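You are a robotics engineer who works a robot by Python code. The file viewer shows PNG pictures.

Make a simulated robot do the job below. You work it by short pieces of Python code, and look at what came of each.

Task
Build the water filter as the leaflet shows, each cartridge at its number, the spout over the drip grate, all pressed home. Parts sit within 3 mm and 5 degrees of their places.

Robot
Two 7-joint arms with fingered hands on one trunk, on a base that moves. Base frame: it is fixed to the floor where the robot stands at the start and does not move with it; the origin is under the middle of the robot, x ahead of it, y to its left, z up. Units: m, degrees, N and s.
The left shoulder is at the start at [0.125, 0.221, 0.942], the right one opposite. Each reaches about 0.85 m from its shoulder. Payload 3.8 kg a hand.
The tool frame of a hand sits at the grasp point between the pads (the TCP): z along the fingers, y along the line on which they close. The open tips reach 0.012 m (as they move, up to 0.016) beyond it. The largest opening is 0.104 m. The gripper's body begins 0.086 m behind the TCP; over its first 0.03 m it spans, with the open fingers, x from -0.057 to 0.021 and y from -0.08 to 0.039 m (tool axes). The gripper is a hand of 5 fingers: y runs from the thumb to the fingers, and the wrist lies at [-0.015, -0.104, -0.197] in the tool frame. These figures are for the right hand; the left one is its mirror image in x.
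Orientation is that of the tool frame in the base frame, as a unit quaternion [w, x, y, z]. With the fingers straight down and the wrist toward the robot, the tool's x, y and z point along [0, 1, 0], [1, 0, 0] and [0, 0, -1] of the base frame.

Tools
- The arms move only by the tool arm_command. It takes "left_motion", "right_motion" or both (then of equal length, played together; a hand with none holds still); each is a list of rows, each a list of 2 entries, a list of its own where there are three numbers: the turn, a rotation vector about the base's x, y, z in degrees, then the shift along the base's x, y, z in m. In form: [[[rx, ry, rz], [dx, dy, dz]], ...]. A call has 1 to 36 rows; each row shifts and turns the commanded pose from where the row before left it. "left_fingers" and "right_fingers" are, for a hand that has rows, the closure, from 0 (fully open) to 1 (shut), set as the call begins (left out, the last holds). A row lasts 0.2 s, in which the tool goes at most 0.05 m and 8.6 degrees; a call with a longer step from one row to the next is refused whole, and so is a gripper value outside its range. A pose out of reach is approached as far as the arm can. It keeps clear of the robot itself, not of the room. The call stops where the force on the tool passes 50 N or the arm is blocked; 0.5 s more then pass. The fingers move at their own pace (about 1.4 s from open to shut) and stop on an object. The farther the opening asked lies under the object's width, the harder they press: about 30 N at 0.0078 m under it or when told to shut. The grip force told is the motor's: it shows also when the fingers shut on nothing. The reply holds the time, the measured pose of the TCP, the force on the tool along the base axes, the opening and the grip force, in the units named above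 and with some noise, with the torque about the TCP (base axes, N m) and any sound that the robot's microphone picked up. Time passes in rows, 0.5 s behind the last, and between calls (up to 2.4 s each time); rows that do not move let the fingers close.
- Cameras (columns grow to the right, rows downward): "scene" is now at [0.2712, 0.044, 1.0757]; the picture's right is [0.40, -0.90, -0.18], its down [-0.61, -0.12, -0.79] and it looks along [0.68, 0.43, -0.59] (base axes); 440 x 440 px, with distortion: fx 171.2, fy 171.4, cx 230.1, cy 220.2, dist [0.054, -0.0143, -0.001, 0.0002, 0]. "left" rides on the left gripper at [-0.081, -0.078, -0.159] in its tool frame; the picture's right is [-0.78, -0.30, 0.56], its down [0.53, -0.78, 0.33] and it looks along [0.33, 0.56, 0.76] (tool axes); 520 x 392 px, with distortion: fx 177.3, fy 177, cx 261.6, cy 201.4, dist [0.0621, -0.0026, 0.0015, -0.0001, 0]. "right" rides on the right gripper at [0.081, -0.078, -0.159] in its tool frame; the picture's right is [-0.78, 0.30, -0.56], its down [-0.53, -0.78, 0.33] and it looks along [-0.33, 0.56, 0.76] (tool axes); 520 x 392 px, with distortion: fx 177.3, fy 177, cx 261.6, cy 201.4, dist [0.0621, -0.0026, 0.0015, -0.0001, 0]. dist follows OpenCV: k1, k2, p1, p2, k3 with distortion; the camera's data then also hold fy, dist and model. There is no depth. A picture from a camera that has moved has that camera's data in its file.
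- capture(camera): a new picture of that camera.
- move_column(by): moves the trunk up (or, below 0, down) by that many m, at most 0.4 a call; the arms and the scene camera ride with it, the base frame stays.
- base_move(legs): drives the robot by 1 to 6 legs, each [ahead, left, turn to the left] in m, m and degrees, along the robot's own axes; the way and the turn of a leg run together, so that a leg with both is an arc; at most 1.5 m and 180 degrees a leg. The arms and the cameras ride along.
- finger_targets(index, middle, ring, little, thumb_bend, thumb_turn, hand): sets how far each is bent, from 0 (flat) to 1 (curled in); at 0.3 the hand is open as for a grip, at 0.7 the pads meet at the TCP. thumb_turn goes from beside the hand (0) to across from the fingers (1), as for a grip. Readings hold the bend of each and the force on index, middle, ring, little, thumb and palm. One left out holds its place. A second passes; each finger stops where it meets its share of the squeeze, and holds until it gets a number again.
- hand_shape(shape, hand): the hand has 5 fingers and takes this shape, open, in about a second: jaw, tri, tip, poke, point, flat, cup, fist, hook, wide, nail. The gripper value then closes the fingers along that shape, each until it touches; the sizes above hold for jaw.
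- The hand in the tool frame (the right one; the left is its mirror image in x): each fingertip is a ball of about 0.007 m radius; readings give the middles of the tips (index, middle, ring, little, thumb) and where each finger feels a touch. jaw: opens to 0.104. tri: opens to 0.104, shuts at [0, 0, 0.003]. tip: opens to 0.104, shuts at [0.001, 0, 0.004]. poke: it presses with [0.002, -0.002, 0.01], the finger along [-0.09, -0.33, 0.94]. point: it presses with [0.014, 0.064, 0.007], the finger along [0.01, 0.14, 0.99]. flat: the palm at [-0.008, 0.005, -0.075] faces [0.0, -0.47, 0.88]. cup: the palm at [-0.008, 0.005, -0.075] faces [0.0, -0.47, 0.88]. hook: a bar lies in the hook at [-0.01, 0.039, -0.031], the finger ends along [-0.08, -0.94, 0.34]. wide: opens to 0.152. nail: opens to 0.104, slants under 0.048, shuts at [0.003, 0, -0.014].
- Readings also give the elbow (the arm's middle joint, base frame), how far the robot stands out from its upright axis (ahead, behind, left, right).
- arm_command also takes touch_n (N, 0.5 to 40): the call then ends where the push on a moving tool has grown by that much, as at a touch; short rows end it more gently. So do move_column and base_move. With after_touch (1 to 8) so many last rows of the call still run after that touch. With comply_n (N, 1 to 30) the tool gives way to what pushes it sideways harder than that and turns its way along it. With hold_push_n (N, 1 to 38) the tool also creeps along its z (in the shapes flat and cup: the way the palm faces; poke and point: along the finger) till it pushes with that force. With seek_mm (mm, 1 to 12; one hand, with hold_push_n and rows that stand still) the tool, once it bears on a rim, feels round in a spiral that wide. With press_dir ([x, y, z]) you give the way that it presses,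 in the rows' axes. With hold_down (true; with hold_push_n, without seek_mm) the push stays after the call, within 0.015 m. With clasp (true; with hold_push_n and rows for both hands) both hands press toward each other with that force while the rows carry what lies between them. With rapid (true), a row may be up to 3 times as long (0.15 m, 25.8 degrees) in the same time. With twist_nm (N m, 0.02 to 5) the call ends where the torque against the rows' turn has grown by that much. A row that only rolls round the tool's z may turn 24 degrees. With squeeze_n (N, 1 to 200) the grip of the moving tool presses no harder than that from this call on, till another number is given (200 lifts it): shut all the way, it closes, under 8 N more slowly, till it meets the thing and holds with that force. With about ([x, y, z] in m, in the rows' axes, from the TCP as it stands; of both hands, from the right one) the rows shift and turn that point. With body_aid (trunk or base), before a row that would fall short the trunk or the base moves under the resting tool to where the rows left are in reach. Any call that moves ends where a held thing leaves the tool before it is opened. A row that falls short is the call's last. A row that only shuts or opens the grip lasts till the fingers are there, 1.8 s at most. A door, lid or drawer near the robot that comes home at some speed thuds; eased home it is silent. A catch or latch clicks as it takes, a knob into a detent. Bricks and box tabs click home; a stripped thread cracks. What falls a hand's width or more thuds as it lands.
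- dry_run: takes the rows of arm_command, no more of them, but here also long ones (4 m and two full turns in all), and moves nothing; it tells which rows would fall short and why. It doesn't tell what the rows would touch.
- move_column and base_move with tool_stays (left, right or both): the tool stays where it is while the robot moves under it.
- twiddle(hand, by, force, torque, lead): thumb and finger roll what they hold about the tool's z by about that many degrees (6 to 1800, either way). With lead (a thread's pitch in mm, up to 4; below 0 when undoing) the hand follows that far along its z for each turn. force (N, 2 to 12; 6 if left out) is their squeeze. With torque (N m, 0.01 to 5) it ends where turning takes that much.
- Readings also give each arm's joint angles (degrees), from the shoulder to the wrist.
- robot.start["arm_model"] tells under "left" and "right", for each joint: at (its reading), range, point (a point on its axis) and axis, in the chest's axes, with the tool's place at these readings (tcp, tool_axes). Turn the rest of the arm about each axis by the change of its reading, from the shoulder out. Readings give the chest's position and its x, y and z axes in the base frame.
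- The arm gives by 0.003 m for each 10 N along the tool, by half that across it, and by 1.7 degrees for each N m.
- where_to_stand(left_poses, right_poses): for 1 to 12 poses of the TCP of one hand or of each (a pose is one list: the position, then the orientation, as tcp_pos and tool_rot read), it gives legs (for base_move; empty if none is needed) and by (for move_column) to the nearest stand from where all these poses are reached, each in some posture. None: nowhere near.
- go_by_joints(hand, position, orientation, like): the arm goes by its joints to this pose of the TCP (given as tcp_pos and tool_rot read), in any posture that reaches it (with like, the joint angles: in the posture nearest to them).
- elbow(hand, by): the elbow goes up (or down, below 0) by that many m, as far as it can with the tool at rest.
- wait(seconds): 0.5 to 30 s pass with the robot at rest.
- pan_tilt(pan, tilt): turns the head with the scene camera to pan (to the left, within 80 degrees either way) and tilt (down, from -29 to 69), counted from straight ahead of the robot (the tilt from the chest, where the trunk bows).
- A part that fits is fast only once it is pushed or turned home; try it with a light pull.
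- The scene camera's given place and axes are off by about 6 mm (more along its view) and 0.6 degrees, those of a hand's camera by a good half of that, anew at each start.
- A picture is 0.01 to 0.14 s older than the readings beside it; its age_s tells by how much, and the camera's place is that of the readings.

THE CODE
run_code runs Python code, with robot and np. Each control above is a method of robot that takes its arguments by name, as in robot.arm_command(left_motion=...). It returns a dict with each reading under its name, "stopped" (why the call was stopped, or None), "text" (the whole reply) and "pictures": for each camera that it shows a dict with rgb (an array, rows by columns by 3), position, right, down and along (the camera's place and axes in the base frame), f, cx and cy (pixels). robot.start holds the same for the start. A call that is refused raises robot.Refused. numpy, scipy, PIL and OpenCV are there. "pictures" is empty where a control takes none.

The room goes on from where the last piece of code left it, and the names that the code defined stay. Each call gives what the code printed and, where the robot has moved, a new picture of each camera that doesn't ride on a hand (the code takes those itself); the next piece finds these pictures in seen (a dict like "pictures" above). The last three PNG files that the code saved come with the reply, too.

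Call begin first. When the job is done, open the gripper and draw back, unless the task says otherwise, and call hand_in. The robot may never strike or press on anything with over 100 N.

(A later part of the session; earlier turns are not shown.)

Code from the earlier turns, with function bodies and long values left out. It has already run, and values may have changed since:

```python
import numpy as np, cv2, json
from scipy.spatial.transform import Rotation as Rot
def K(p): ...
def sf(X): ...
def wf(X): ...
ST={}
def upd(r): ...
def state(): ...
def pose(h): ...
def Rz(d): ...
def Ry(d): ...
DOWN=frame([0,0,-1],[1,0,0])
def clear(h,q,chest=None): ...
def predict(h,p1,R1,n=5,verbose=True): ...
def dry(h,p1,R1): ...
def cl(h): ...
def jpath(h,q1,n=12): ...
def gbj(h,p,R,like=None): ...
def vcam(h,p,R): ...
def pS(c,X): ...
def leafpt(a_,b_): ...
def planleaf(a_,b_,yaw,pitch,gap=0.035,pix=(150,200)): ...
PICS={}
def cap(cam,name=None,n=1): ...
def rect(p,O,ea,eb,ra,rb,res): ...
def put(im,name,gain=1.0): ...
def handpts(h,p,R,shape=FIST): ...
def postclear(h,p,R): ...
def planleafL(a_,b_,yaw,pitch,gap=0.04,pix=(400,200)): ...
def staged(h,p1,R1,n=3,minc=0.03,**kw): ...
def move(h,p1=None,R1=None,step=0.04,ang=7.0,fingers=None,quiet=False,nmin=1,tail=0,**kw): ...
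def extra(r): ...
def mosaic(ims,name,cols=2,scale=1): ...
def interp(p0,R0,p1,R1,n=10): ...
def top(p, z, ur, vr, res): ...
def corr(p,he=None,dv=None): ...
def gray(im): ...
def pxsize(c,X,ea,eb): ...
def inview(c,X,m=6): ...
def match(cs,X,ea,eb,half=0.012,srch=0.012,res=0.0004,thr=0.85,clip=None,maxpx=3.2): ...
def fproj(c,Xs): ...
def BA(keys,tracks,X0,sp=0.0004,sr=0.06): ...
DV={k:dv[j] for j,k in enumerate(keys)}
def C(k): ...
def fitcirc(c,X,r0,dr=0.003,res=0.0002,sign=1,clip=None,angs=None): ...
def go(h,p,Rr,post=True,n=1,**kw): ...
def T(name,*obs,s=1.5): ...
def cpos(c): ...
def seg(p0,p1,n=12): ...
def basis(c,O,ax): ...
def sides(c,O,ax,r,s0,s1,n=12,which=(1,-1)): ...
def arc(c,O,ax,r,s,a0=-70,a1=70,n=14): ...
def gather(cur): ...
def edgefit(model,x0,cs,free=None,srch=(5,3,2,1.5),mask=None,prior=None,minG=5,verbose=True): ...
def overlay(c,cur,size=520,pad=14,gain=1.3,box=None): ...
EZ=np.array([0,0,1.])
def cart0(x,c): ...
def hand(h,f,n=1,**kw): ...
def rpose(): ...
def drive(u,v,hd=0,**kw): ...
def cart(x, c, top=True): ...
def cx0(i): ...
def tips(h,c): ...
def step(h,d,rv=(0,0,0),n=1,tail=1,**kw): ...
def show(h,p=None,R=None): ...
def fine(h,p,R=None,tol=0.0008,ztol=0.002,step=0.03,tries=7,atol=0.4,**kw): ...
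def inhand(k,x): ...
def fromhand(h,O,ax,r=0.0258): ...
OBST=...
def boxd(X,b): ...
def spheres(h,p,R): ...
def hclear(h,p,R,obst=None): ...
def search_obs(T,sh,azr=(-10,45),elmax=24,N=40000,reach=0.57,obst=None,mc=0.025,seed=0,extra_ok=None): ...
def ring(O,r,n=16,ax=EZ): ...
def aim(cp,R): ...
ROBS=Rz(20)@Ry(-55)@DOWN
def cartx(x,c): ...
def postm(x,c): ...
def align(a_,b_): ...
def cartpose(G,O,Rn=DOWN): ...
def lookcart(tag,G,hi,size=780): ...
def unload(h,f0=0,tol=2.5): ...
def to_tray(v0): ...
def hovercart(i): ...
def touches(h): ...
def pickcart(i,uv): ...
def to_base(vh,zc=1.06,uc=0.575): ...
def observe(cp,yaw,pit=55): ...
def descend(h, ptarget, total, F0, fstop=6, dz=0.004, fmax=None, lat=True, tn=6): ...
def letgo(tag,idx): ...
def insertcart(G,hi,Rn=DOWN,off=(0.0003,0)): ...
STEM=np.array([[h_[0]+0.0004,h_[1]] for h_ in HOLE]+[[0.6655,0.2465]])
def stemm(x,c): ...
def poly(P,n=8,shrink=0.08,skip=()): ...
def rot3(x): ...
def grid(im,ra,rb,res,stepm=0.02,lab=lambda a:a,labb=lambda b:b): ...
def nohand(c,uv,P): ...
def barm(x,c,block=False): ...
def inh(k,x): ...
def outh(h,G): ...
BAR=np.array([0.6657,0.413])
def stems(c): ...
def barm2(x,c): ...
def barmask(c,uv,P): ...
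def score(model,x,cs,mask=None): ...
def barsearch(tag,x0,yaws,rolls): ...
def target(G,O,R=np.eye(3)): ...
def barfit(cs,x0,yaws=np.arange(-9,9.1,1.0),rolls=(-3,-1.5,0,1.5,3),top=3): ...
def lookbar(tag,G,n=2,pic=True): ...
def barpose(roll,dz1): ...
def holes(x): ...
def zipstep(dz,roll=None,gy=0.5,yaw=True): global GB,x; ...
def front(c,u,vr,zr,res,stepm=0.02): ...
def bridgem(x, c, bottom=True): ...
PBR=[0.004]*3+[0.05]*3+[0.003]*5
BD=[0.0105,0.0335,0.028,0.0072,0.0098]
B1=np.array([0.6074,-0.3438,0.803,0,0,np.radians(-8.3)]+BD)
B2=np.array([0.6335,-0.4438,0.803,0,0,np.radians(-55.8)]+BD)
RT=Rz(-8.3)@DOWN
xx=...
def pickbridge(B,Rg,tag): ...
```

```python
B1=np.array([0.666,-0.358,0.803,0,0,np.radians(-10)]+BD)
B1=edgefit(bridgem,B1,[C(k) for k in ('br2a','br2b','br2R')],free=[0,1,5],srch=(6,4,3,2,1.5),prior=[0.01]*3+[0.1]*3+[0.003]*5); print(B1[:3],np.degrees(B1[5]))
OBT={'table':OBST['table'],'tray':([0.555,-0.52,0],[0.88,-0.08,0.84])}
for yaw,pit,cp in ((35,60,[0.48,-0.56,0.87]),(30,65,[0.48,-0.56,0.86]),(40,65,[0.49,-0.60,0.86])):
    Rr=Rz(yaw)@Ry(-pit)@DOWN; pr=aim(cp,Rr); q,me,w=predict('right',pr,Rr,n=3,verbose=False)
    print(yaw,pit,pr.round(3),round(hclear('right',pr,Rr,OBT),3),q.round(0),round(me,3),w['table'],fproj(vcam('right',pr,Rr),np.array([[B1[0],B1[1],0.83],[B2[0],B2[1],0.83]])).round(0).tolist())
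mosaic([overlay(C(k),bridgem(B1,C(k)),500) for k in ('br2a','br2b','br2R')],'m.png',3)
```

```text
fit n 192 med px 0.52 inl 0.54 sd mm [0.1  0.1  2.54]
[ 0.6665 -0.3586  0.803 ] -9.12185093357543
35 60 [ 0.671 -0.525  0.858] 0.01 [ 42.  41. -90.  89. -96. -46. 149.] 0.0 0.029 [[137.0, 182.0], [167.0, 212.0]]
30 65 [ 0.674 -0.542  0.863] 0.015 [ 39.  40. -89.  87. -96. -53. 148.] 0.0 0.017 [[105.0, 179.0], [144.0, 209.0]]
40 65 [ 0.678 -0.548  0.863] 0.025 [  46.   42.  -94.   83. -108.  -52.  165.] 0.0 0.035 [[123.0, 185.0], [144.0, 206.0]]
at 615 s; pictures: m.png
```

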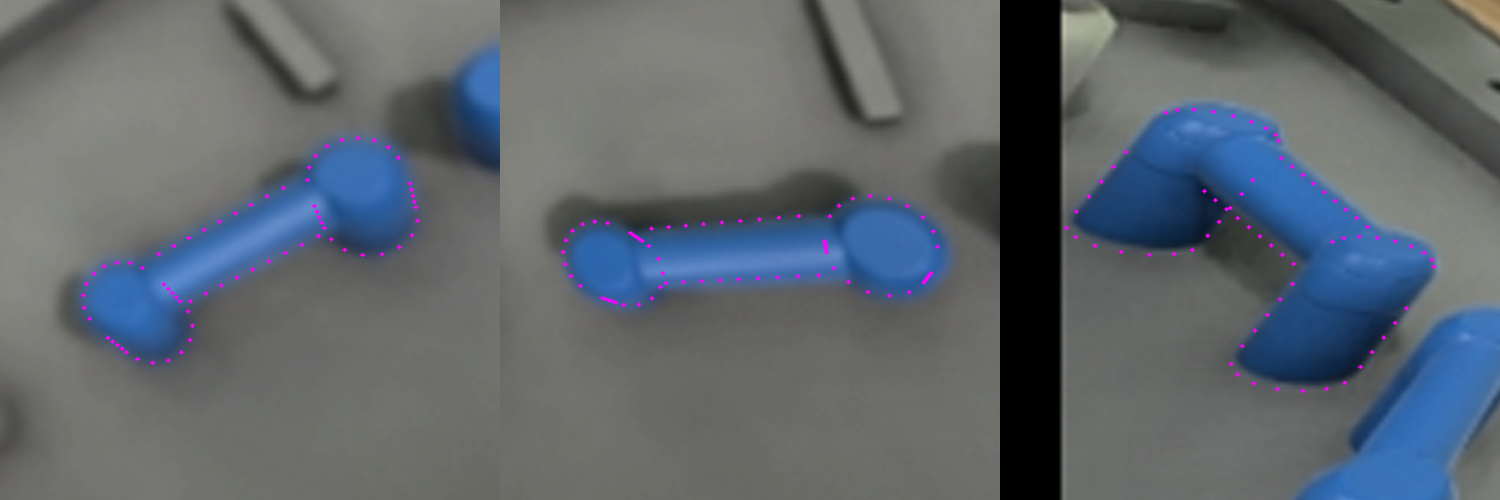

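```python
Rr=Rz(40)@Ry(-60)@DOWN; pr=aim([0.495,-0.60,0.89],Rr); print(pr,hclear('right',pr,Rr,OBT))
staged('right',pr+[0,0,0.04],Rr,2); move('right',pr,Rr,touch_n=4,step=0.015,tail=1)
RT=Rz(-9.1)@DOWN
fine('left',[B1[0],B1[1],0.875],RT,tries=2,step=0.02,touch_n=3,fingers=0.70)
state(); cap('right','br3R',4); cap('left','br3L',3)
cs=[C(k) for k in ('br3R','br3L','br2b','br2R')]
xx=edgefit(bridgem,B1,cs,free=[0,1,2,5,6,7,8,9,10],srch=(3,2,1.5),prior=PBR); print(xx,np.degrees(xx[5]),'tube z',xx[2]+xx[8])
ey=Rz(np.degrees(xx[5]))@np.array([0,-1.,0]); ra=(-0.06,0.06); rb=(-0.90,-0.79)
im=grid(rect(C('br3R'),[xx[0],xx[1],0],ey,[0,0,-1],ra,rb,0.00016),ra,rb,0.00016,0.01,labb=lambda b:-b)
mosaic([np.clip(im*1.3,0,255).astype(np.uint8),overlay(C('br3R'),bridgem(xx,C('br3R'))+tips('left',C('br3R')),700)],'m.png')
```

```text
[ 0.6824 -0.5485  0.878 ] 0.042530581104854116
right at [ 0.6818 -0.5501  0.9184] err [-0.6 -1.7  0.4] 0.4 F [-0.1  0.2  0.2] w 0.0963 g 0.0 q [44, 51, -84, 98, -102, -36, 157] 
{'wall': 1.197, 'handle': 1.146, 'back': 0.295, 'wshelf': 0.406, 'table': 0.101}
right at [ 0.6827 -0.5473  0.8787] err [0.3 1.1 0.7] 0.4 F [ 0.6  0.2 -0.6] w 0.0963 g 0.2 q [42, 46, -86, 90, -106, -40, 160] 
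left at [ 0.6678 -0.3571  0.8755] err [1.3 1.5 0.5] rot [ 0.3  0.2 -0.3] F [ 0.3  0.5 -0.8] M [ 0.03 -0.01  0.01] w 0.0314 g 0.1 q [27, 37, -40, 109, 23, -71, 36] clr 0.139 
fit n 254 med px 0.34 inl 0.73 sd mm [0.09 0.09 0.15 2.12 0.09 0.23 0.2  0.07 0.15]
[ 0.665  -0.3598  0.8059  0.      0.     -0.1638  0.0103  0.0342  0.0275  0.0073  0.0087] -9.385583241164612 tube z 0.833436228694219
at 625 s; pictures: scene, m.png
```

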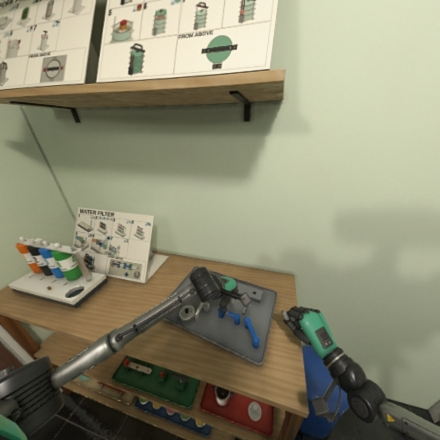

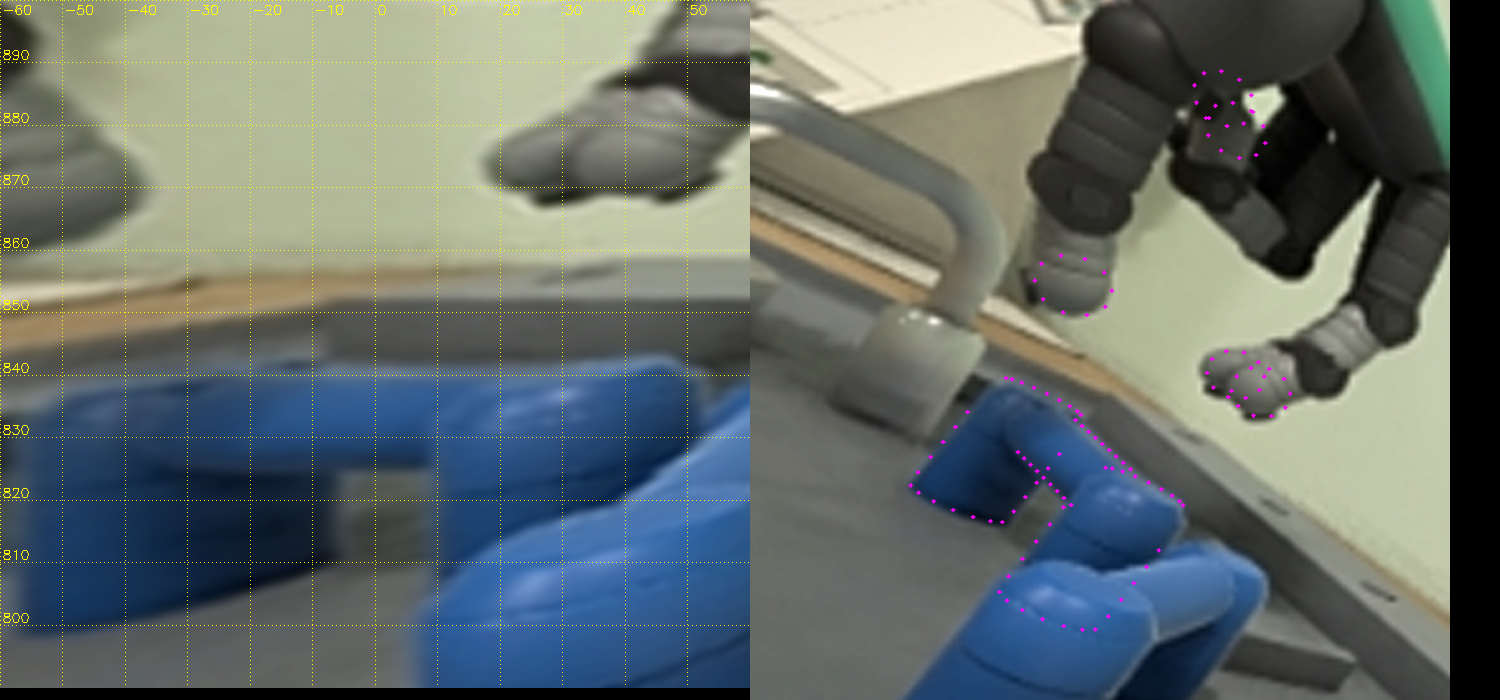

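```python
BD=[0.0103,0.0342,0.0272,0.0072,0.009]
B1=np.array([0.6655,-0.3592,0.8056,0,0,np.radians(-9.3)]+BD); RT=Rz(-9.3)@DOWN
r=fine('left',[B1[0],B1[1],0.85],RT,tries=3,step=0.012,touch_n=3)
r=fine('left',[B1[0],B1[1],0.836],RT,step=0.008,touch_n=3,ztol=0.0007,tol=0.001,tries=10)
def sidepic(tag,B,name='m.png',h='left'):
    cap('right',tag+'R',2); cap('left',tag+'L',2); P=np.array([[B[0],B[1],B[2]+0.028]])
    ims=[]
    for k,hw in ((tag+'R',38),(tag+'L',55)):
        uv=fproj(C(k),P)[0]; ims.append(overlay(C(k),bridgem(B,C(k)),620,box=(uv[0],uv[1],hw),gain=1.25))
    return ims
hand('left',0.8,squeeze_n=5); i1=sidepic('br4',B1)
hand('left',1.0,n=4,squeeze_n=5); show('left'); print(touches('left')); i2=sidepic('br5',B1)
mosaic(i1+i2,'m.png')
```

```text
left at [ 0.6652 -0.359   0.8505] err [-0.3  0.2  0.5] rot [-0.3  0.1  0. ] F [-0.5 -0.3  0.2] M [ 0.02 -0.03 -0.02] w 0.0314 g 0.2 q [26, 37, -41, 107, 22, -67, 37] clr 0.115 
left at [ 0.6658 -0.3596  0.8356] err [ 0.3 -0.4 -0.4] rot [0.1 0.2 0. ] F [-1.2 -0.4  0.1] M [ 0.02  0.   -0.02] w 0.0314 g 0.1 q [25, 36, -42, 105, 20, -66, 37] clr 0.1 
left closure 0.8 w 0.0194 g 0.1 ff [0.0, 0.0, 0.0, 0.0, 0.0, 0.0] F [-0.2 -0.1 -0.2] stop None
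   tips [[-9.8, 17.4, 3.4], [8.7, 17.5, 3.9], [25.7, -6.4, -55.0], [35.2, -8.3, -61.6], [-0.2, -17.1, 2.4]] bend [0.62, 0.62, 0.95, 0.96, 0.62, 1.0]
left closure 1.0 w 0.0085 g 5.3 ff [3.3, 2.6, 0.0, 0.0, 5.9, 0.0] F [ 0.1 -0.6  0.2] stop None
   tips [[-9.3, 11.5, 4.0], [8.8, 12.4, 5.0], [24.7, -7.0, -60.6], [35.7, -7.7, -66.5], [-0.1, -14.4, 2.4]] bend [0.66, 0.66, 0.99, 1.0, 0.66, 1.0]
left at [ 0.6659 -0.3596  0.8358]   F [ 0.1 -0.6  0.2] M [-0.03  0.01  0.  ] w 0.0085 g 5.3 q [25, 36, -42, 105, 20, -66, 37] clr 0.1 
['left_touch: [[-0.0088, 0.005, 0.0043], [0.0093, 0.0062, 0.0043], -, -, [0.0002, -0.0088, 0.0043]]']
at 631 s; pictures: scene, m.png
```

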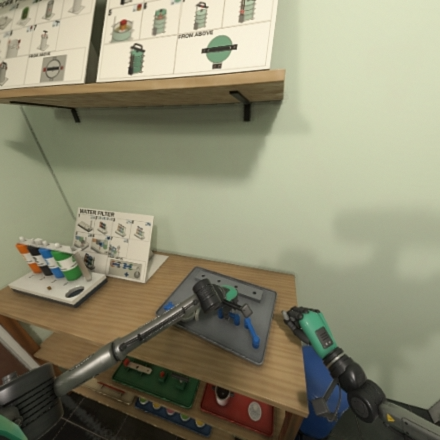

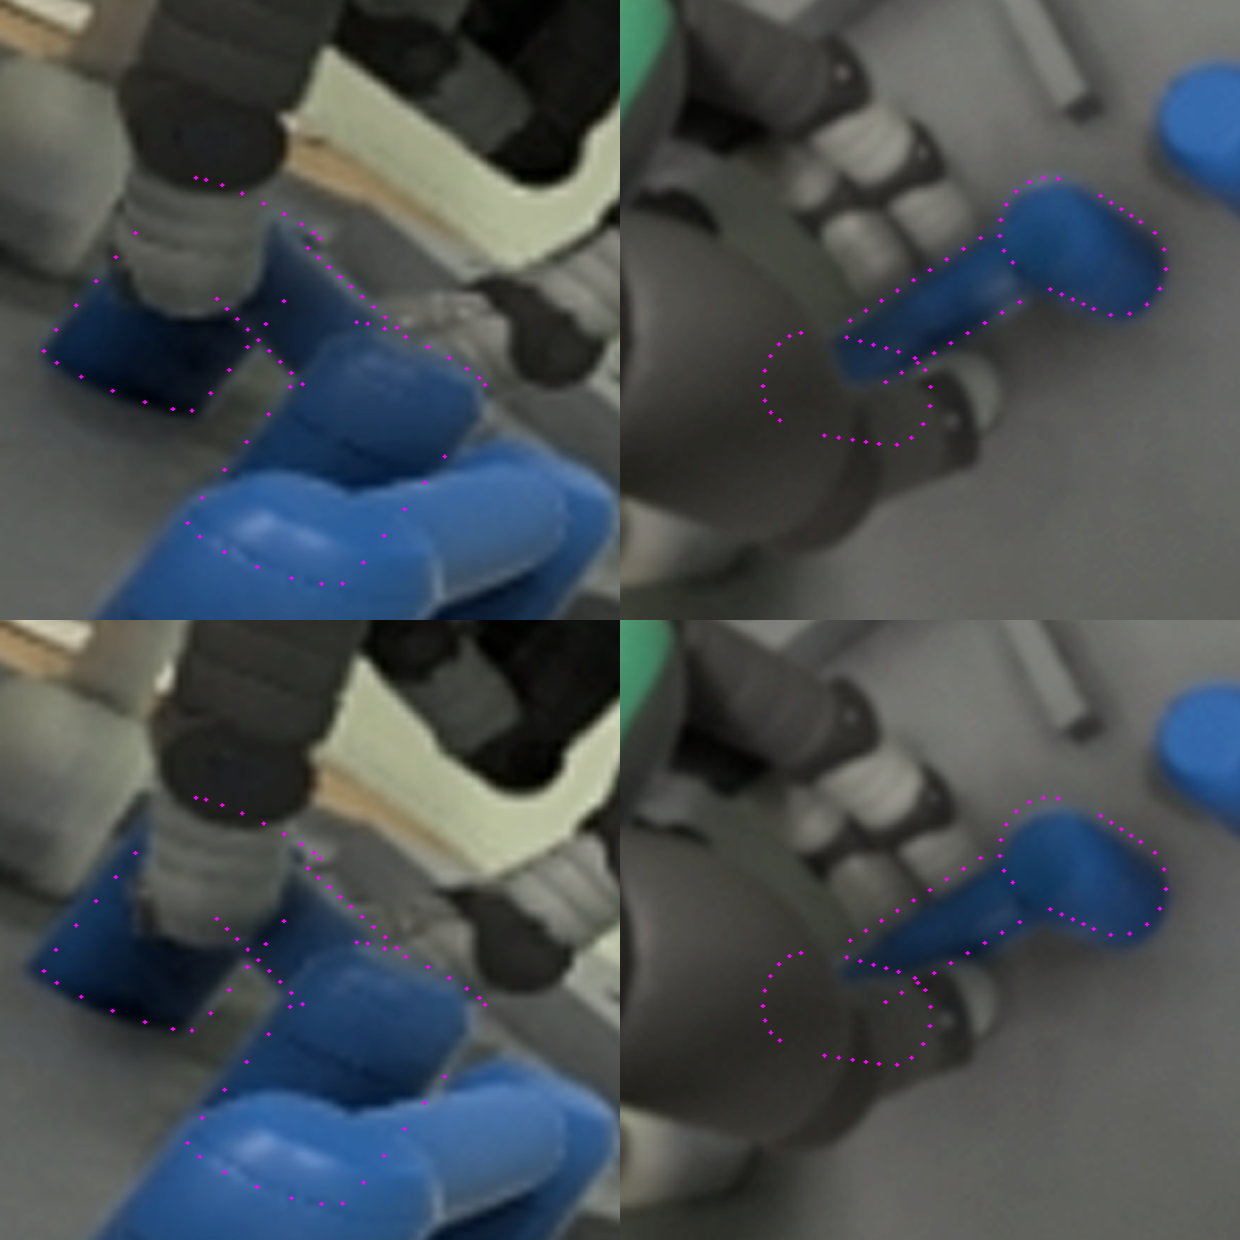

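```python
def brmask(c,uv,P):
    if c['cam']!='left': return np.ones(len(uv),bool)
    return uv[:,0]>268
def lookbr(tag,G,cams=('right','left'),n=2,size=620,srch=(4,3,2,1.5)):
    cs=[]
    for cam in cams: cap(cam,tag+cam[0].upper(),n); cs.append(C(tag+cam[0].upper()))
    x0=np.array(outh('left',G)+BD); best=None
    for yw in (0,-5,5):
        xs=x0.copy(); xs[5]+=np.radians(yw)
        xf=edgefit(bridgem,xs,cs,free=range(6),srch=srch,prior=[0.003]*3+[0.08]*3+[0.003]*5,mask=brmask,verbose=False); s_=score(bridgem,xf,cs,brmask)
        if best is None or s_>best[0]: best=(s_,xf)
    x=best[1]; print('t',ST['time_s'],'score',round(best[0]),x[:3],np.degrees(x[3:6]).round(1),'w',ST['left_gripper_width'],touches('left'))
    ims=[overlay(c,bridgem(x,c),size,pad=22,gain=1.25) for c in cs]
    return x,inh(tag+'L',x),ims
p,Rr=pose('left'); GR=(Rr.T@(B1[:3]+[-0.0015,0,0]-p),Rr.T@rot3(B1[3:6]))
step('left',[0,0,0.007],n=2,tail=1,touch_n=4)
for i in range(4):
    upd(robot.wait(seconds=2)); x,GR,ims=lookbr('br6',GR)
mosaic(ims,'m.png')
```

```text
t 633.5 score 2248 [ 0.6648 -0.3592  0.8127] [-1.4 -2.6 -9.6] w 0.009 ['left_touch: [[-0.0093, 0.0062, 0.0041], [0.0093, 0.0059, 0.0046], -, -, [0.0, -0.0087, 0.0045]]']
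t 635.5 score 2217 [ 0.665  -0.3592  0.8127] [-1.4 -2.8 -9.5] w 0.009 ['left_touch: [[-0.0101, 0.006, 0.0041], [0.009, 0.0061, 0.0046], -, -, [-0.0001, -0.0089, 0.0039]]']
t 637.5 score 2264 [ 0.6642 -0.3589  0.8126] [ -0.7  -0.6 -11.2] w 0.0097 ['left_touch: [[-0.0088, 0.0056, 0.0036], [0.009, 0.006, 0.0036], -, -, [-0.0003, -0.0088, 0.0038]]']
t 639.5 score 2111 [ 0.6637 -0.3583  0.8128] [ 0.3 -1.4 -9. ] w 0.0078 ['left_touch: [[-0.0082, 0.0058, 0.0041], [0.0081, 0.0062, 0.0046], -, -, [0.0001, -0.0084, 0.0035]]']
at 640 s; pictures: scene, m.png
```

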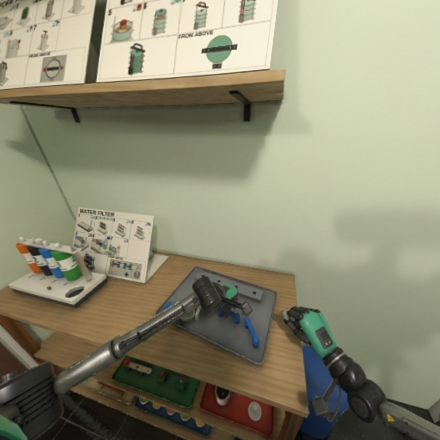

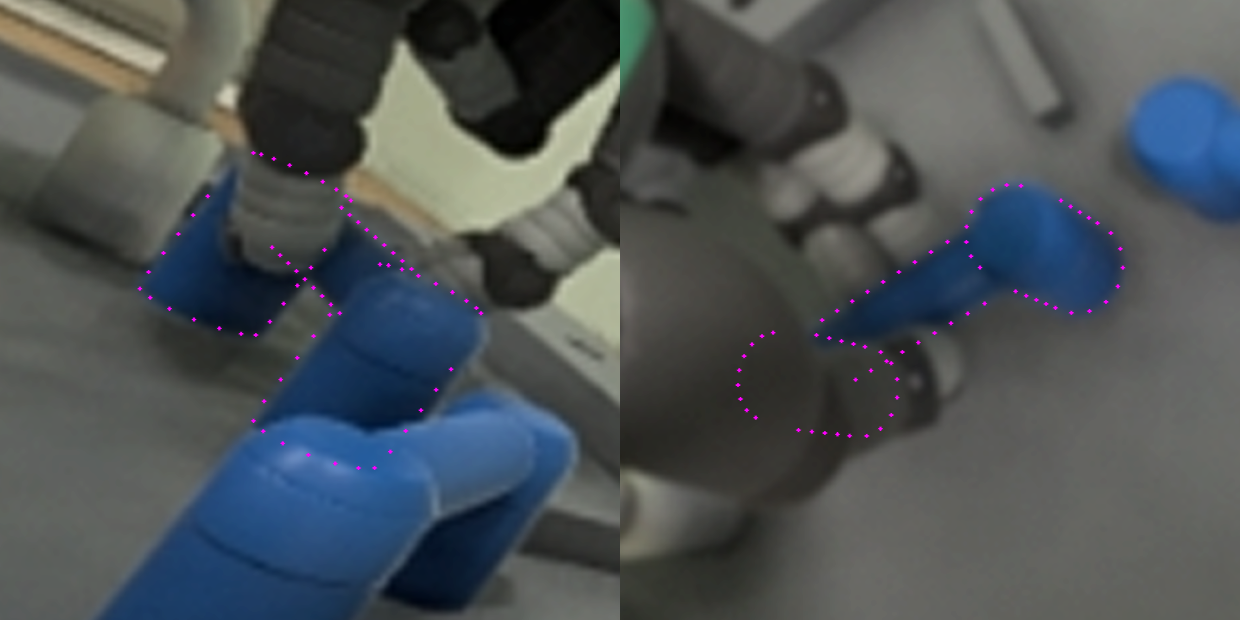

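```python
def held(): 
    ff=ST['left_finger forces']; ok=ff[4]>2 and ST['left_gripper_width']>0.004
    if not ok: print('GRIP LOST?',ff,ST['left_gripper_width'])
    return ok
def carry(vt,v0=-0.04,zt=1.075,Rn=DOWN):
    (u0,vv),_=rpose(); p,Rr=pose('left')
    move('left',[p[0],p[1],0.935],Rr,step=0.02,quiet=True)
    if not held(): return False
    pr,Rq=pose('right'); move('right',[pr[0],pr[1],max(pr[2],0.97)],Rq,quiet=True); move('right',[0.61,vv-0.10,0.97],ROBS,quiet=True)
    if not staged('left',[0.61,vv+0.25,0.935],Rn,2,step=0.025) or not held(): return False
    drive(0.145,vv); drive(0.145,-0.22)
    if not held(): return False
    p,Rr=pose('left'); move('left',[0.61,p[1],zt+0.01],Rn,step=0.025,quiet=True); drive(0.145,v0); state()
    if not held(): return False
    ok=staged('left',[0.615,vt,zt+0.01],Rn,3,step=0.025); print(touches('left')); return ok and held()
def observe(cp,yaw,pit=55):
    Rr=Rz(yaw)@Ry(-pit)@DOWN; p=aim(cp,Rr); pre=np.array([0.59,0.08,max(0.94,p[2])])
    m=min(hclear('right',a_,b_) for a_,b_ in interp(pre,Rr,p,Rr)); print('obs clearance',round(m,3))
    if m<0.015: return
    if pose('right')[0][1]<0.05: move('right',pre,Rr,quiet=True)
    move('right',p,Rr,step=0.02,touch_n=5,tail=1)
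BRP=[np.r_[(STEM[0]+STEM[1])/2,1.0025],np.r_[(STEM[2]+STEM[3])/2,1.0025]]
if carry(0.475,v0=-0.05):
    fine('left',[BRP[0][0]+0.001,BRP[0][1],1.068],DOWN,tries=2,step=0.012,touch_n=3)
    observe([0.42,0.21,1.035],25); state()
    x,GR,ims=lookbr('br7',GR,size=740)
    mosaic([overlay(C(k),bridgem(x,C(k))+stems(C(k))[:6],740,pad=12,gain=1.2) for k in ('br7R','br7L')],'m.png')
```

```text
left at [ 0.6087 -0.2457  0.9358] err [-1.3 -0.6  0.8] 0.4 F [-0.4 -0.1  0.1] w 0.0075 g 4.9 q [12, 60, -21, 127, 35, -72, 44] 
{'wall': 0.589, 'handle': 0.531, 'back': 0.304, 'wshelf': 0.267, 'table': 0.201}
robot (array([ 0.1447, -0.4939]), 0.3999999999999986) stop None out [0.49, 0.37, 0.549, 0.537]
robot (array([ 0.1477, -0.2249]), -0.5) stop None out [0.49, 0.371, 0.55, 0.536]
robot (array([ 0.1434, -0.054 ]), 0.0) stop None out [0.513, 0.369, 0.538, 0.536]
left at [0.6158 0.4736 1.0846] err [ 0.8 -1.4 -0.4] 0.2 F [-0.8 -0.3  0. ] w 0.0079 g 4.5 q [14, 69, 15, 93, 71, -78, -3] 
{'wall': 0.087, 'handle': 0.093, 'back': 0.299, 'wshelf': 0.151, 'table': 0.351}
['left_touch: [[-0.0098, 0.0061, 0.0043], [0.0078, 0.0065, 0.0044], -, -, [0.0001, -0.0089, 0.0037]]']
left at [0.6663 0.4749 1.0689] err [-0.5 -0.1  0.9] rot [-0.3 -0.2 -0.3] F [0.  0.5 0.4] M [-0.03 -0.03 -0.02] w 0.008 g 5.1 q [35, 65, -6, 81, 67, -76, -6] clr 0.083 
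obs clearance 0.031
right at [0.6144 0.2104 1.009 ] err [ 1.6 -0.2  1.3] 0.5 F [-0.3  0.   0.7] w 0.0963 g 0.0 q [47, -4, -84, 85, -47, -60, 86] 
t 671.5 score 2968 [0.6675 0.4758 1.038 ] [-2.  -4.1 -4. ] w 0.0077 ['left_touch: [[-0.0087, 0.0068, 0.0045], [0.0091, 0.0068, 0.0051], -, -, [0.0011, -0.0081, 0.0042]]']
at 671 s; pictures: scene, m.png
```

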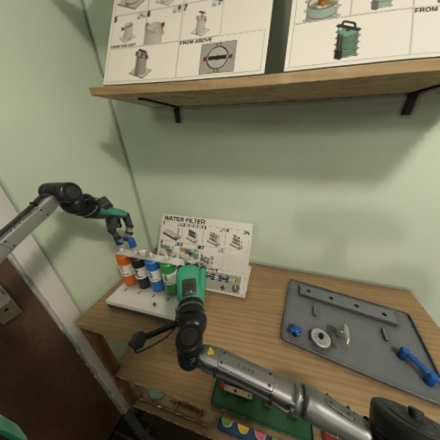

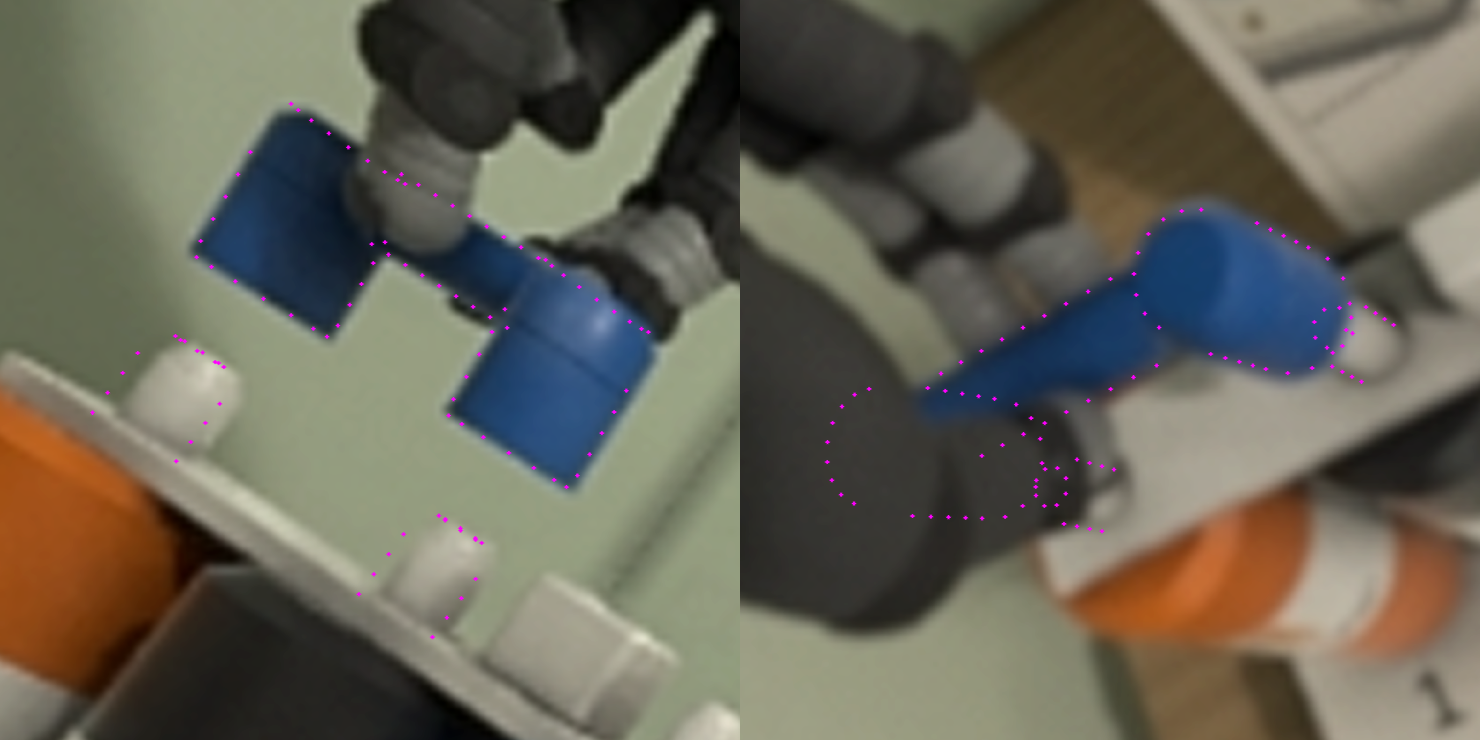

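```python
def structure(x,c,idx=(0,1)):
    d=np.array(x[:3]); cur=[]
    for i in idx:
        O=np.r_[STEM[i],0]+d
        if c['cam']=='right': cur+=sides(c,O,EZ,0.006,1.006,1.016,5)+arc(c,O,EZ,0.0036,1.022,130,230,4)
        else: cur+=arc(c,O,EZ,0.0065,1.0025,-80,80,9)
    v0,v1=STEM[idx[0]][1]+0.012,STEM[idx[-1]][1]-0.03
    if c['cam']=='right': cur+=[seg(d+[BAR[0]-0.015,v0,0.9972],d+[BAR[0]-0.015,v1,0.9972],14)]
    else: cur+=[seg(d+[BAR[0]-0.015,v0-0.03,1.0025],d+[BAR[0]-0.015,v1-0.04,1.0025],14),seg(d+[BAR[0]+0.015,v1+0.01,1.0025],d+[BAR[0]+0.015,v1-0.04,1.0025],8)]
    return cur
def reg(k,model,srch=(4,3,2,1.5),prior=0.002,mask=None):
    DV.pop(k,None); c=C(k); d=edgefit(model,[0,0,0],[c],srch=srch,prior=[prior]*3,verbose=False,mask=mask)
    DV[k]=np.r_[0,0,0,-(c['raw'][1].T@wf(d))]; return d
for k in ('br7R','br7L'): print(k,(reg(k,structure)*1000).round(1))
cs=[C('br7R'),C('br7L')]
x=edgefit(bridgem,x,cs,free=range(6),srch=(4,3,2,1.5),prior=[0.003]*3+[0.08]*3+[0.003]*5,mask=brmask); print(x[:3],np.degrees(x[3:6]).round(1))
mosaic([overlay(c,bridgem(x,c)+structure([0,0,0],c),740,pad=12,gain=1.2) for c in cs],'m.png')
```

```text
br7R [ 3.1  0.2 -0.6]
br7L [ 1.8 -0.7 -1.5]
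fit n 93 med px 0.36 inl 0.62 sd mm [ 0.27  0.18  0.12  3.73 11.6   4.66]
[0.6656 0.4768 1.0386] [-2.  -3.8 -3.4]
at 671 s; pictures: m.png
```

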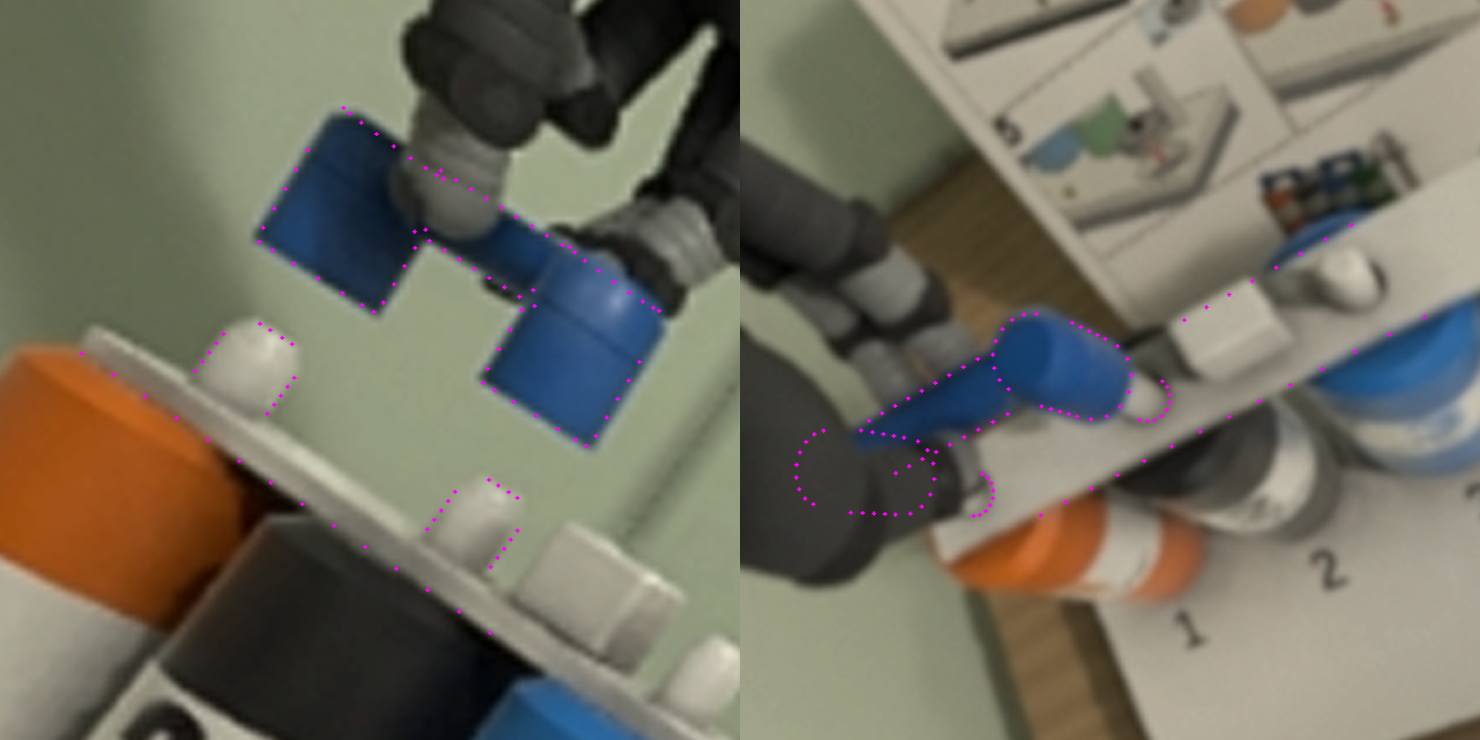

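```python
def lookrel(tag,G,model,dims,smodel,mask=None,n=2,prior=None,yaws=(0,-5,5),free=range(6),srch=(4,3,2,1.5),smask=None,DR=None,pic=True,size=740):
    cs=[]; ds=[]
    for cam in ('right','left'):
        k=tag+cam[0].upper(); cap(cam,k,n)
        if DR is None: d=reg(k,smodel,mask=smask)
        else: d=DR[cam]; DV.pop(k,None); DV[k]=np.r_[0,0,0,-(C(k)['raw'][1].T@wf(d))]
        ds.append(d); cs.append(C(k))
    x0=np.array(outh('left',G)+list(dims)); x0[:3]-=ds[1]; best=None
    for yw in yaws:
        xs=x0.copy(); xs[5]+=np.radians(yw)
        xf=edgefit(model,xs,cs,free=list(free),srch=srch,prior=prior or [0.003]*3+[0.08]*3+[0.003]*len(dims),mask=mask,verbose=False); s_=score(model,xf,cs,mask)
        if best is None or s_>best[0]: best=(s_,xf)
    x=best[1]; xr=x.copy(); xr[:3]+=ds[1]
    print('  t',ST['time_s'],'sc',round(best[0]),x[:3],np.degrees(x[3:6]).round(1),'reg',(np.array(ds)*1000).round(1).tolist(),'w',ST['left_gripper_width'],'F',sf(ST['left_contact_force']).round(1))
    if pic: mosaic([overlay(c,model(x,c)+smodel([0,0,0],c),size,pad=12,gain=1.2) for c in cs],'m.png')
    return x,inh(tag+'L',xr),{'right':ds[0],'left':ds[1]}
def servo(x,G,O,yaw=0,g=0.7,gr=0.7,dz=None,tn=3,rmask=(1,1,1)):
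    p,Rr=pose('left'); rv=Rot.from_matrix(Rz(yaw)@rot3(x[3:6]).T).as_rotvec()*gr*np.array(rmask); e=(np.array(O)-x[:3]); e[:2]*=g
    if dz is not None: e[2]=-dz
    arm=Rr@G[0]; e=e+arm-rot3(rv)@arm
    n=max(1,int(np.ceil(np.linalg.norm(e)/0.006)),int(np.ceil(np.degrees(np.linalg.norm(rv))/3)))
    r=step('left',e,rv=np.degrees(rv),n=n,tail=1,touch_n=tn)
    if r['stopped']: print('STOP',r['stopped'])
    return r
S12=lambda x_,c: structure(x_,c,(0,1))
x,GR,DR=lookrel('br8',GR,bridgem,BD,S12,brmask)
for it,(zz,g) in enumerate(((1.029,1),(1.026,0.6),(1.0255,0.6))):
    servo(x,GR,np.r_[BRP[0][:2],zz],g=g,gr=0.9 if it==0 else 0.6); x,GR,_=lookrel('br8',GR,bridgem,BD,S12,brmask,DR=DR)
```

```text
t 671.5 sc 2927 [0.6663 0.4774 1.0387] [-2.1 -5.3 -4.3] reg [[3.1, 0.2, -0.6], [1.2, -2.0, 0.5]] w 0.0077 F [-0.2 -0.  -0.3]
  t 672.6 sc 3090 [0.666  0.4744 1.0293] [ 0.7 -2.3  2.8] reg [[3.1, 0.2, -0.6], [1.2, -2.0, 0.5]] w 0.0075 F [-0.3  1.5 -1.1]
  t 673.4 sc 3011 [0.6654 0.4739 1.0253] [ 0.2  0.7 -0.4] reg [[3.1, 0.2, -0.6], [1.2, -2.0, 0.5]] w 0.0083 F [ 0.4  0.  -0.1]
  t 674.0 sc 2981 [0.6643 0.4742 1.0258] [-0.4  0.2  0.1] reg [[3.1, 0.2, -0.6], [1.2, -2.0, 0.5]] w 0.0083 F [-0.1  0.   0.4]
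at 674 s; pictures: scene, m.png
```

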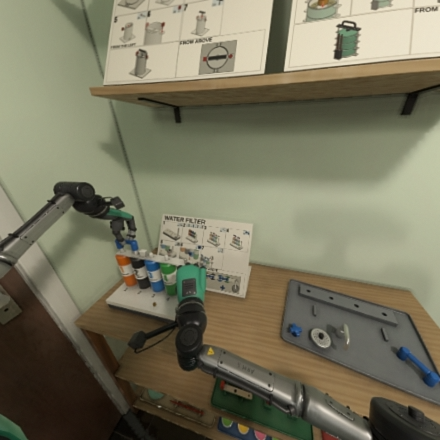

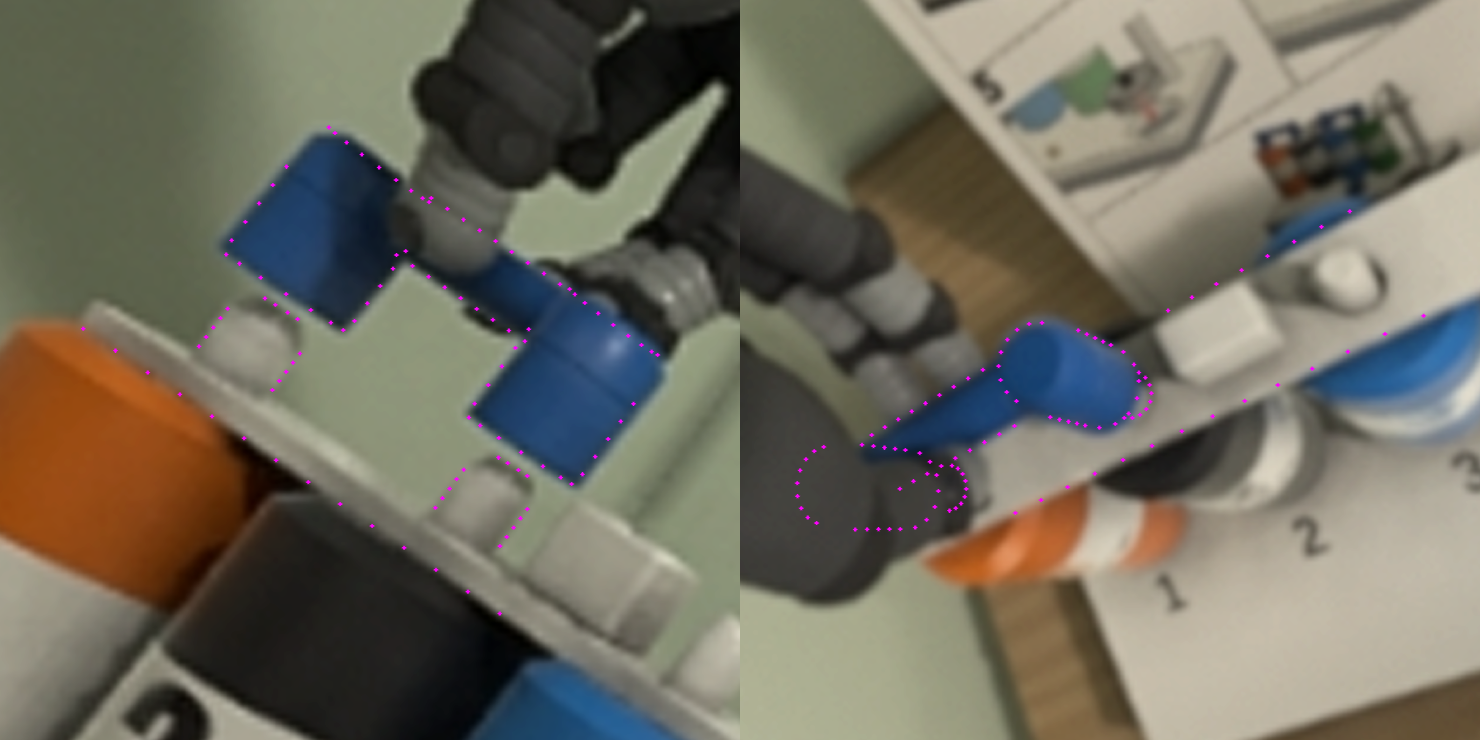

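```python
for it in range(8):
    r=servo(x,GR,np.r_[BRP[0][:2],0],g=0.55,gr=0.4,dz=0.003,tn=3); x,GR,_=lookrel('br9',GR,bridgem,BD,S12,brmask,DR=DR,yaws=(0,))
    if r['stopped'] or sf(r['left_contact_force'])[2]>2.5 or x[2]<1.005 or np.abs(np.degrees(x[3:6])).max()>7: break
print(touches('left'))
```

```text
t 674.8 sc 2993 [0.6654 0.4758 1.0229] [0.  0.7 0.2] reg [[3.1, 0.2, -0.6], [1.2, -2.0, 0.5]] w 0.0083 F [-0.2  0.4  0.1]
  t 675.3 sc 2983 [0.6659 0.4764 1.0197] [ 0.2 -0.3  0.5] reg [[3.1, 0.2, -0.6], [1.2, -2.0, 0.5]] w 0.0083 F [ 0.5  0.2 -0.2]
  t 676.3 sc 2937 [0.6654 0.4755 1.0165] [ 1.5 -0.1 -2. ] reg [[3.1, 0.2, -0.6], [1.2, -2.0, 0.5]] w 0.0076 F [ 0.3 -0.8  0. ]
  t 676.9 sc 3100 [0.6653 0.4746 1.0143] [ 0.8 -0.8  0.9] reg [[3.1, 0.2, -0.6], [1.2, -2.0, 0.5]] w 0.0076 F [ 0.1 -0.2 -0.1]
  t 677.5 sc 3114 [0.6665 0.4759 1.0104] [ 1.4 -1.2  0.2] reg [[3.1, 0.2, -0.6], [1.2, -2.0, 0.5]] w 0.0076 F [ 0.4  0.2 -0.2]
  t 678.2 sc 3019 [0.6655 0.475  1.0085] [ 2.2  1.9 -0.5] reg [[3.1, 0.2, -0.6], [1.2, -2.0, 0.5]] w 0.0076 F [0.1 0.3 0.5]
  t 678.7 sc 2996 [0.6659 0.4755 1.0056] [1.  0.2 0.2] reg [[3.1, 0.2, -0.6], [1.2, -2.0, 0.5]] w 0.0076 F [-0.3  1.2 -0.6]
  t 679.3 sc 3116 [0.6651 0.4746 1.0034] [0.3 0.4 0.4] reg [[3.1, 0.2, -0.6], [1.2, -2.0, 0.5]] w 0.0076 F [-0.1  0.7 -0.6]
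['left_touch: [[-0.0081, 0.006, 0.0037], [0.009, 0.0062, 0.004], -, -, [-0.0001, -0.009, 0.004]]']
at 679 s; pictures: scene, m.png
```

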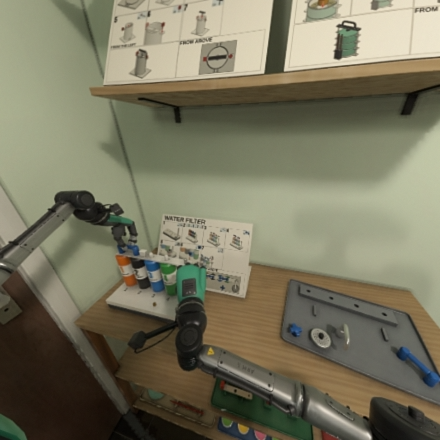

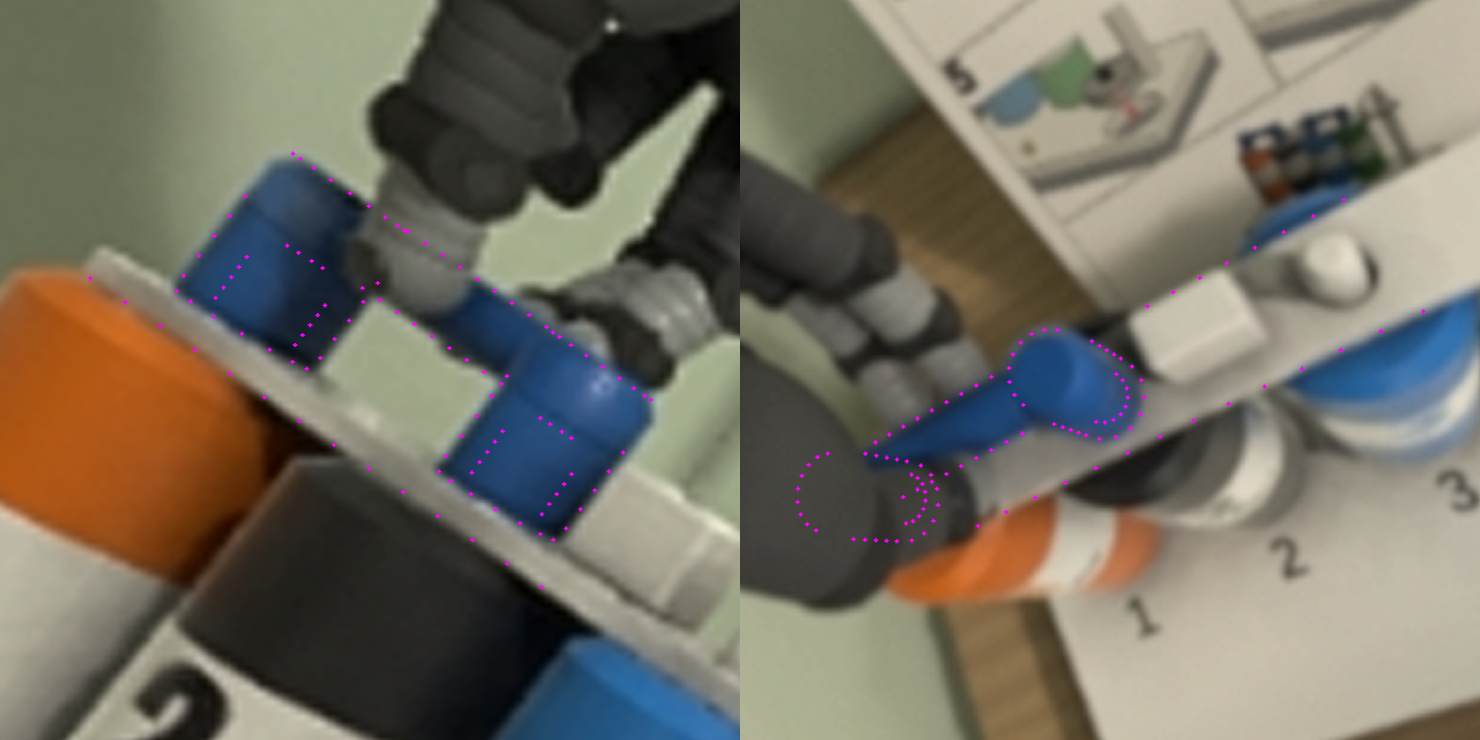

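```python
def setpress(tag,S,DR,fmax=20):
    global x
    r=step('left',[0,0,-0.003],n=2,tail=2,touch_n=2.5); show('left')
    pc,Rc_=pose('left'); tube=pc+Rc_@np.array([0,-0.0012,0.004]); print('tube',tube)
    hand('left',0.68); move('left',pc+[0,0,0.03],Rc_,step=0.01,touch_n=3,tail=1)
    hand('left',0.95,n=2,squeeze_n=10)
    fine('left',tube+[0,0,0.0235],DOWN,tries=4,touch_n=3,step=0.01)
    pt=pose('left')[0].copy(); F0=sf(ST['left_contact_force'])*0
    descend('left',pt,0.016,F0,fstop=fmax,dz=0.003,lat=False,tn=12); print(touches('left'))
    cs=[]
    for cam in ('right','left'):
        k=tag+cam[0].upper(); cap(cam,k,2); DV[k]=np.r_[0,0,0,-(C(k)['raw'][1].T@wf(DR[cam]))]; cs.append(C(k))
    x=edgefit(bridgem,x,cs[:1],free=[2,3],srch=(3,2,1.5),prior=[0.003]*3+[0.08]*3+[0.003]*5); print(x[:3],np.degrees(x[3:6]).round(1))
    mosaic([overlay(c,bridgem(x,c),700,pad=20,gain=1.2) for c in cs],'m.png')
setpress('br10',S12,DR)
```

```text
>> heard: snap / stopped in row 3 (left hand): the force on the tool changed by as much as was asked; the commanded pose now lies on the row's line, as far along as the tool got
left at [0.6688 0.473  1.0334]   F [-1.2  1.1  0.4] M [ 0.05  0.04 -0.01] w 0.0077 g 4.7 q [39, 61, -11, 76, 63, -78, -5] clr 0.087 STOP stopped in row 3 (left hand): the force on the tool changed by as much as was asked; the commanded pose now lies on the row's line, as far along as the tool got
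tube [0.6672 0.4729 1.0295]
left closure 0.68 w 0.0325 g 0.1 ff [0.0, 0.1, 0.0, 0.0, 0.1, 0.0] F [ 0.5 -0.3  0.8] stop None
   tips [[-9.1, 24.2, 4.8], [8.0, 23.7, 3.4], [25.6, -8.1, -55.9], [37.5, -7.7, -63.6], [-0.9, -24.2, 3.5]] bend [0.57, 0.57, 0.96, 0.97, 0.57, 1.0]
left at [0.6695 0.4751 1.0656] err [0.7 2.1 2.2] 0.0 F [-0.   0.1  0.3] w 0.0325 g 0.1 q [44, 62, -12, 75, 63, -83, -5] 
left closure 0.95 w 0.0049 g 0.1 ff [0.1, 0.1, 0.0, 0.0, 0.1, 0.0] F [-0.1 -0.  -0.3] stop None
   tips [[-8.6, 9.4, 4.1], [7.6, 10.1, 4.7], [25.1, -6.8, -55.8], [35.9, -7.6, -61.7], [0.4, -9.8, 2.7]] bend [0.67, 0.68, 0.95, 0.96, 0.67, 1.0]
left at [0.6669 0.4725 1.0524] err [-0.3 -0.3 -0.6] rot [ 0.1 -0.2 -0.3] F [-0.1  0.3  0.1] M [-0.02 -0.01 -0.03] w 0.0047 g 0.0 q [32, 64, -5, 82, 66, -74, -6] clr 0.089 
  d 2.1 xy [1.7 0.5] F [ 0.4 -0.1  0.5] M [ 0.   -0.01  0.04] w 0.0047 
  d 5.8 xy [-0.5 -0.4] F [-0.2  0.1  0.5] M [-0.03  0.01  0.01] w 0.0047 
  d 9.6 xy [-0.6 -1.3] F [ 0.1 -0.9  0.5] M [ 0.01 -0.04  0.02] w 0.0058 
  d 11.2 xy [ 0.3 -0.9] F [0.3 0.2 3.4] M [-0.   -0.01 -0.01] w 0.0047 
  d 11.9 xy [ 0.1 -0.4] F [ 0.7 -0.1  6.5] M [ 0.01 -0.03 -0.02] w 0.0059 
  d 12.2 xy [-0.4 -1. ] F [0.  1.7 9.9] M [ 0.   -0.01  0.02] w 0.0057 
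  d 12.7 xy [-0.4 -0.8] F [ 1.7  1.3 12.2] M [-0.   -0.01 -0.01] w 0.0053 
  d 13.8 xy [ 0.5 -0.3] F [-0.2  1.2 15.2] M [0.   0.   0.04] w 0.0063 
  d 14.7 xy [ 0.5 -1.6] F [ 1.6  0.9 19.8] M [-0.   -0.01  0.01] w 0.0077 
  d 15.2 xy [ 0.7 -1.3] F [ 1.9 -0.1 23.1] M [-0.02  0.01  0.01] w 0.0081 
['left_touch: [[-0.0076, 0.0055, 0.0055], [0.0096, 0.005, 0.0054], -, -, [0.0008, -0.0082, 0.0052]]']
fit n 52 med px 0.24 inl 0.69 sd mm [0.1  3.95]
[0.6651 0.4746 1.003 ] [0.6 0.4 0.4]
at 697 s; pictures: scene, m.png
```

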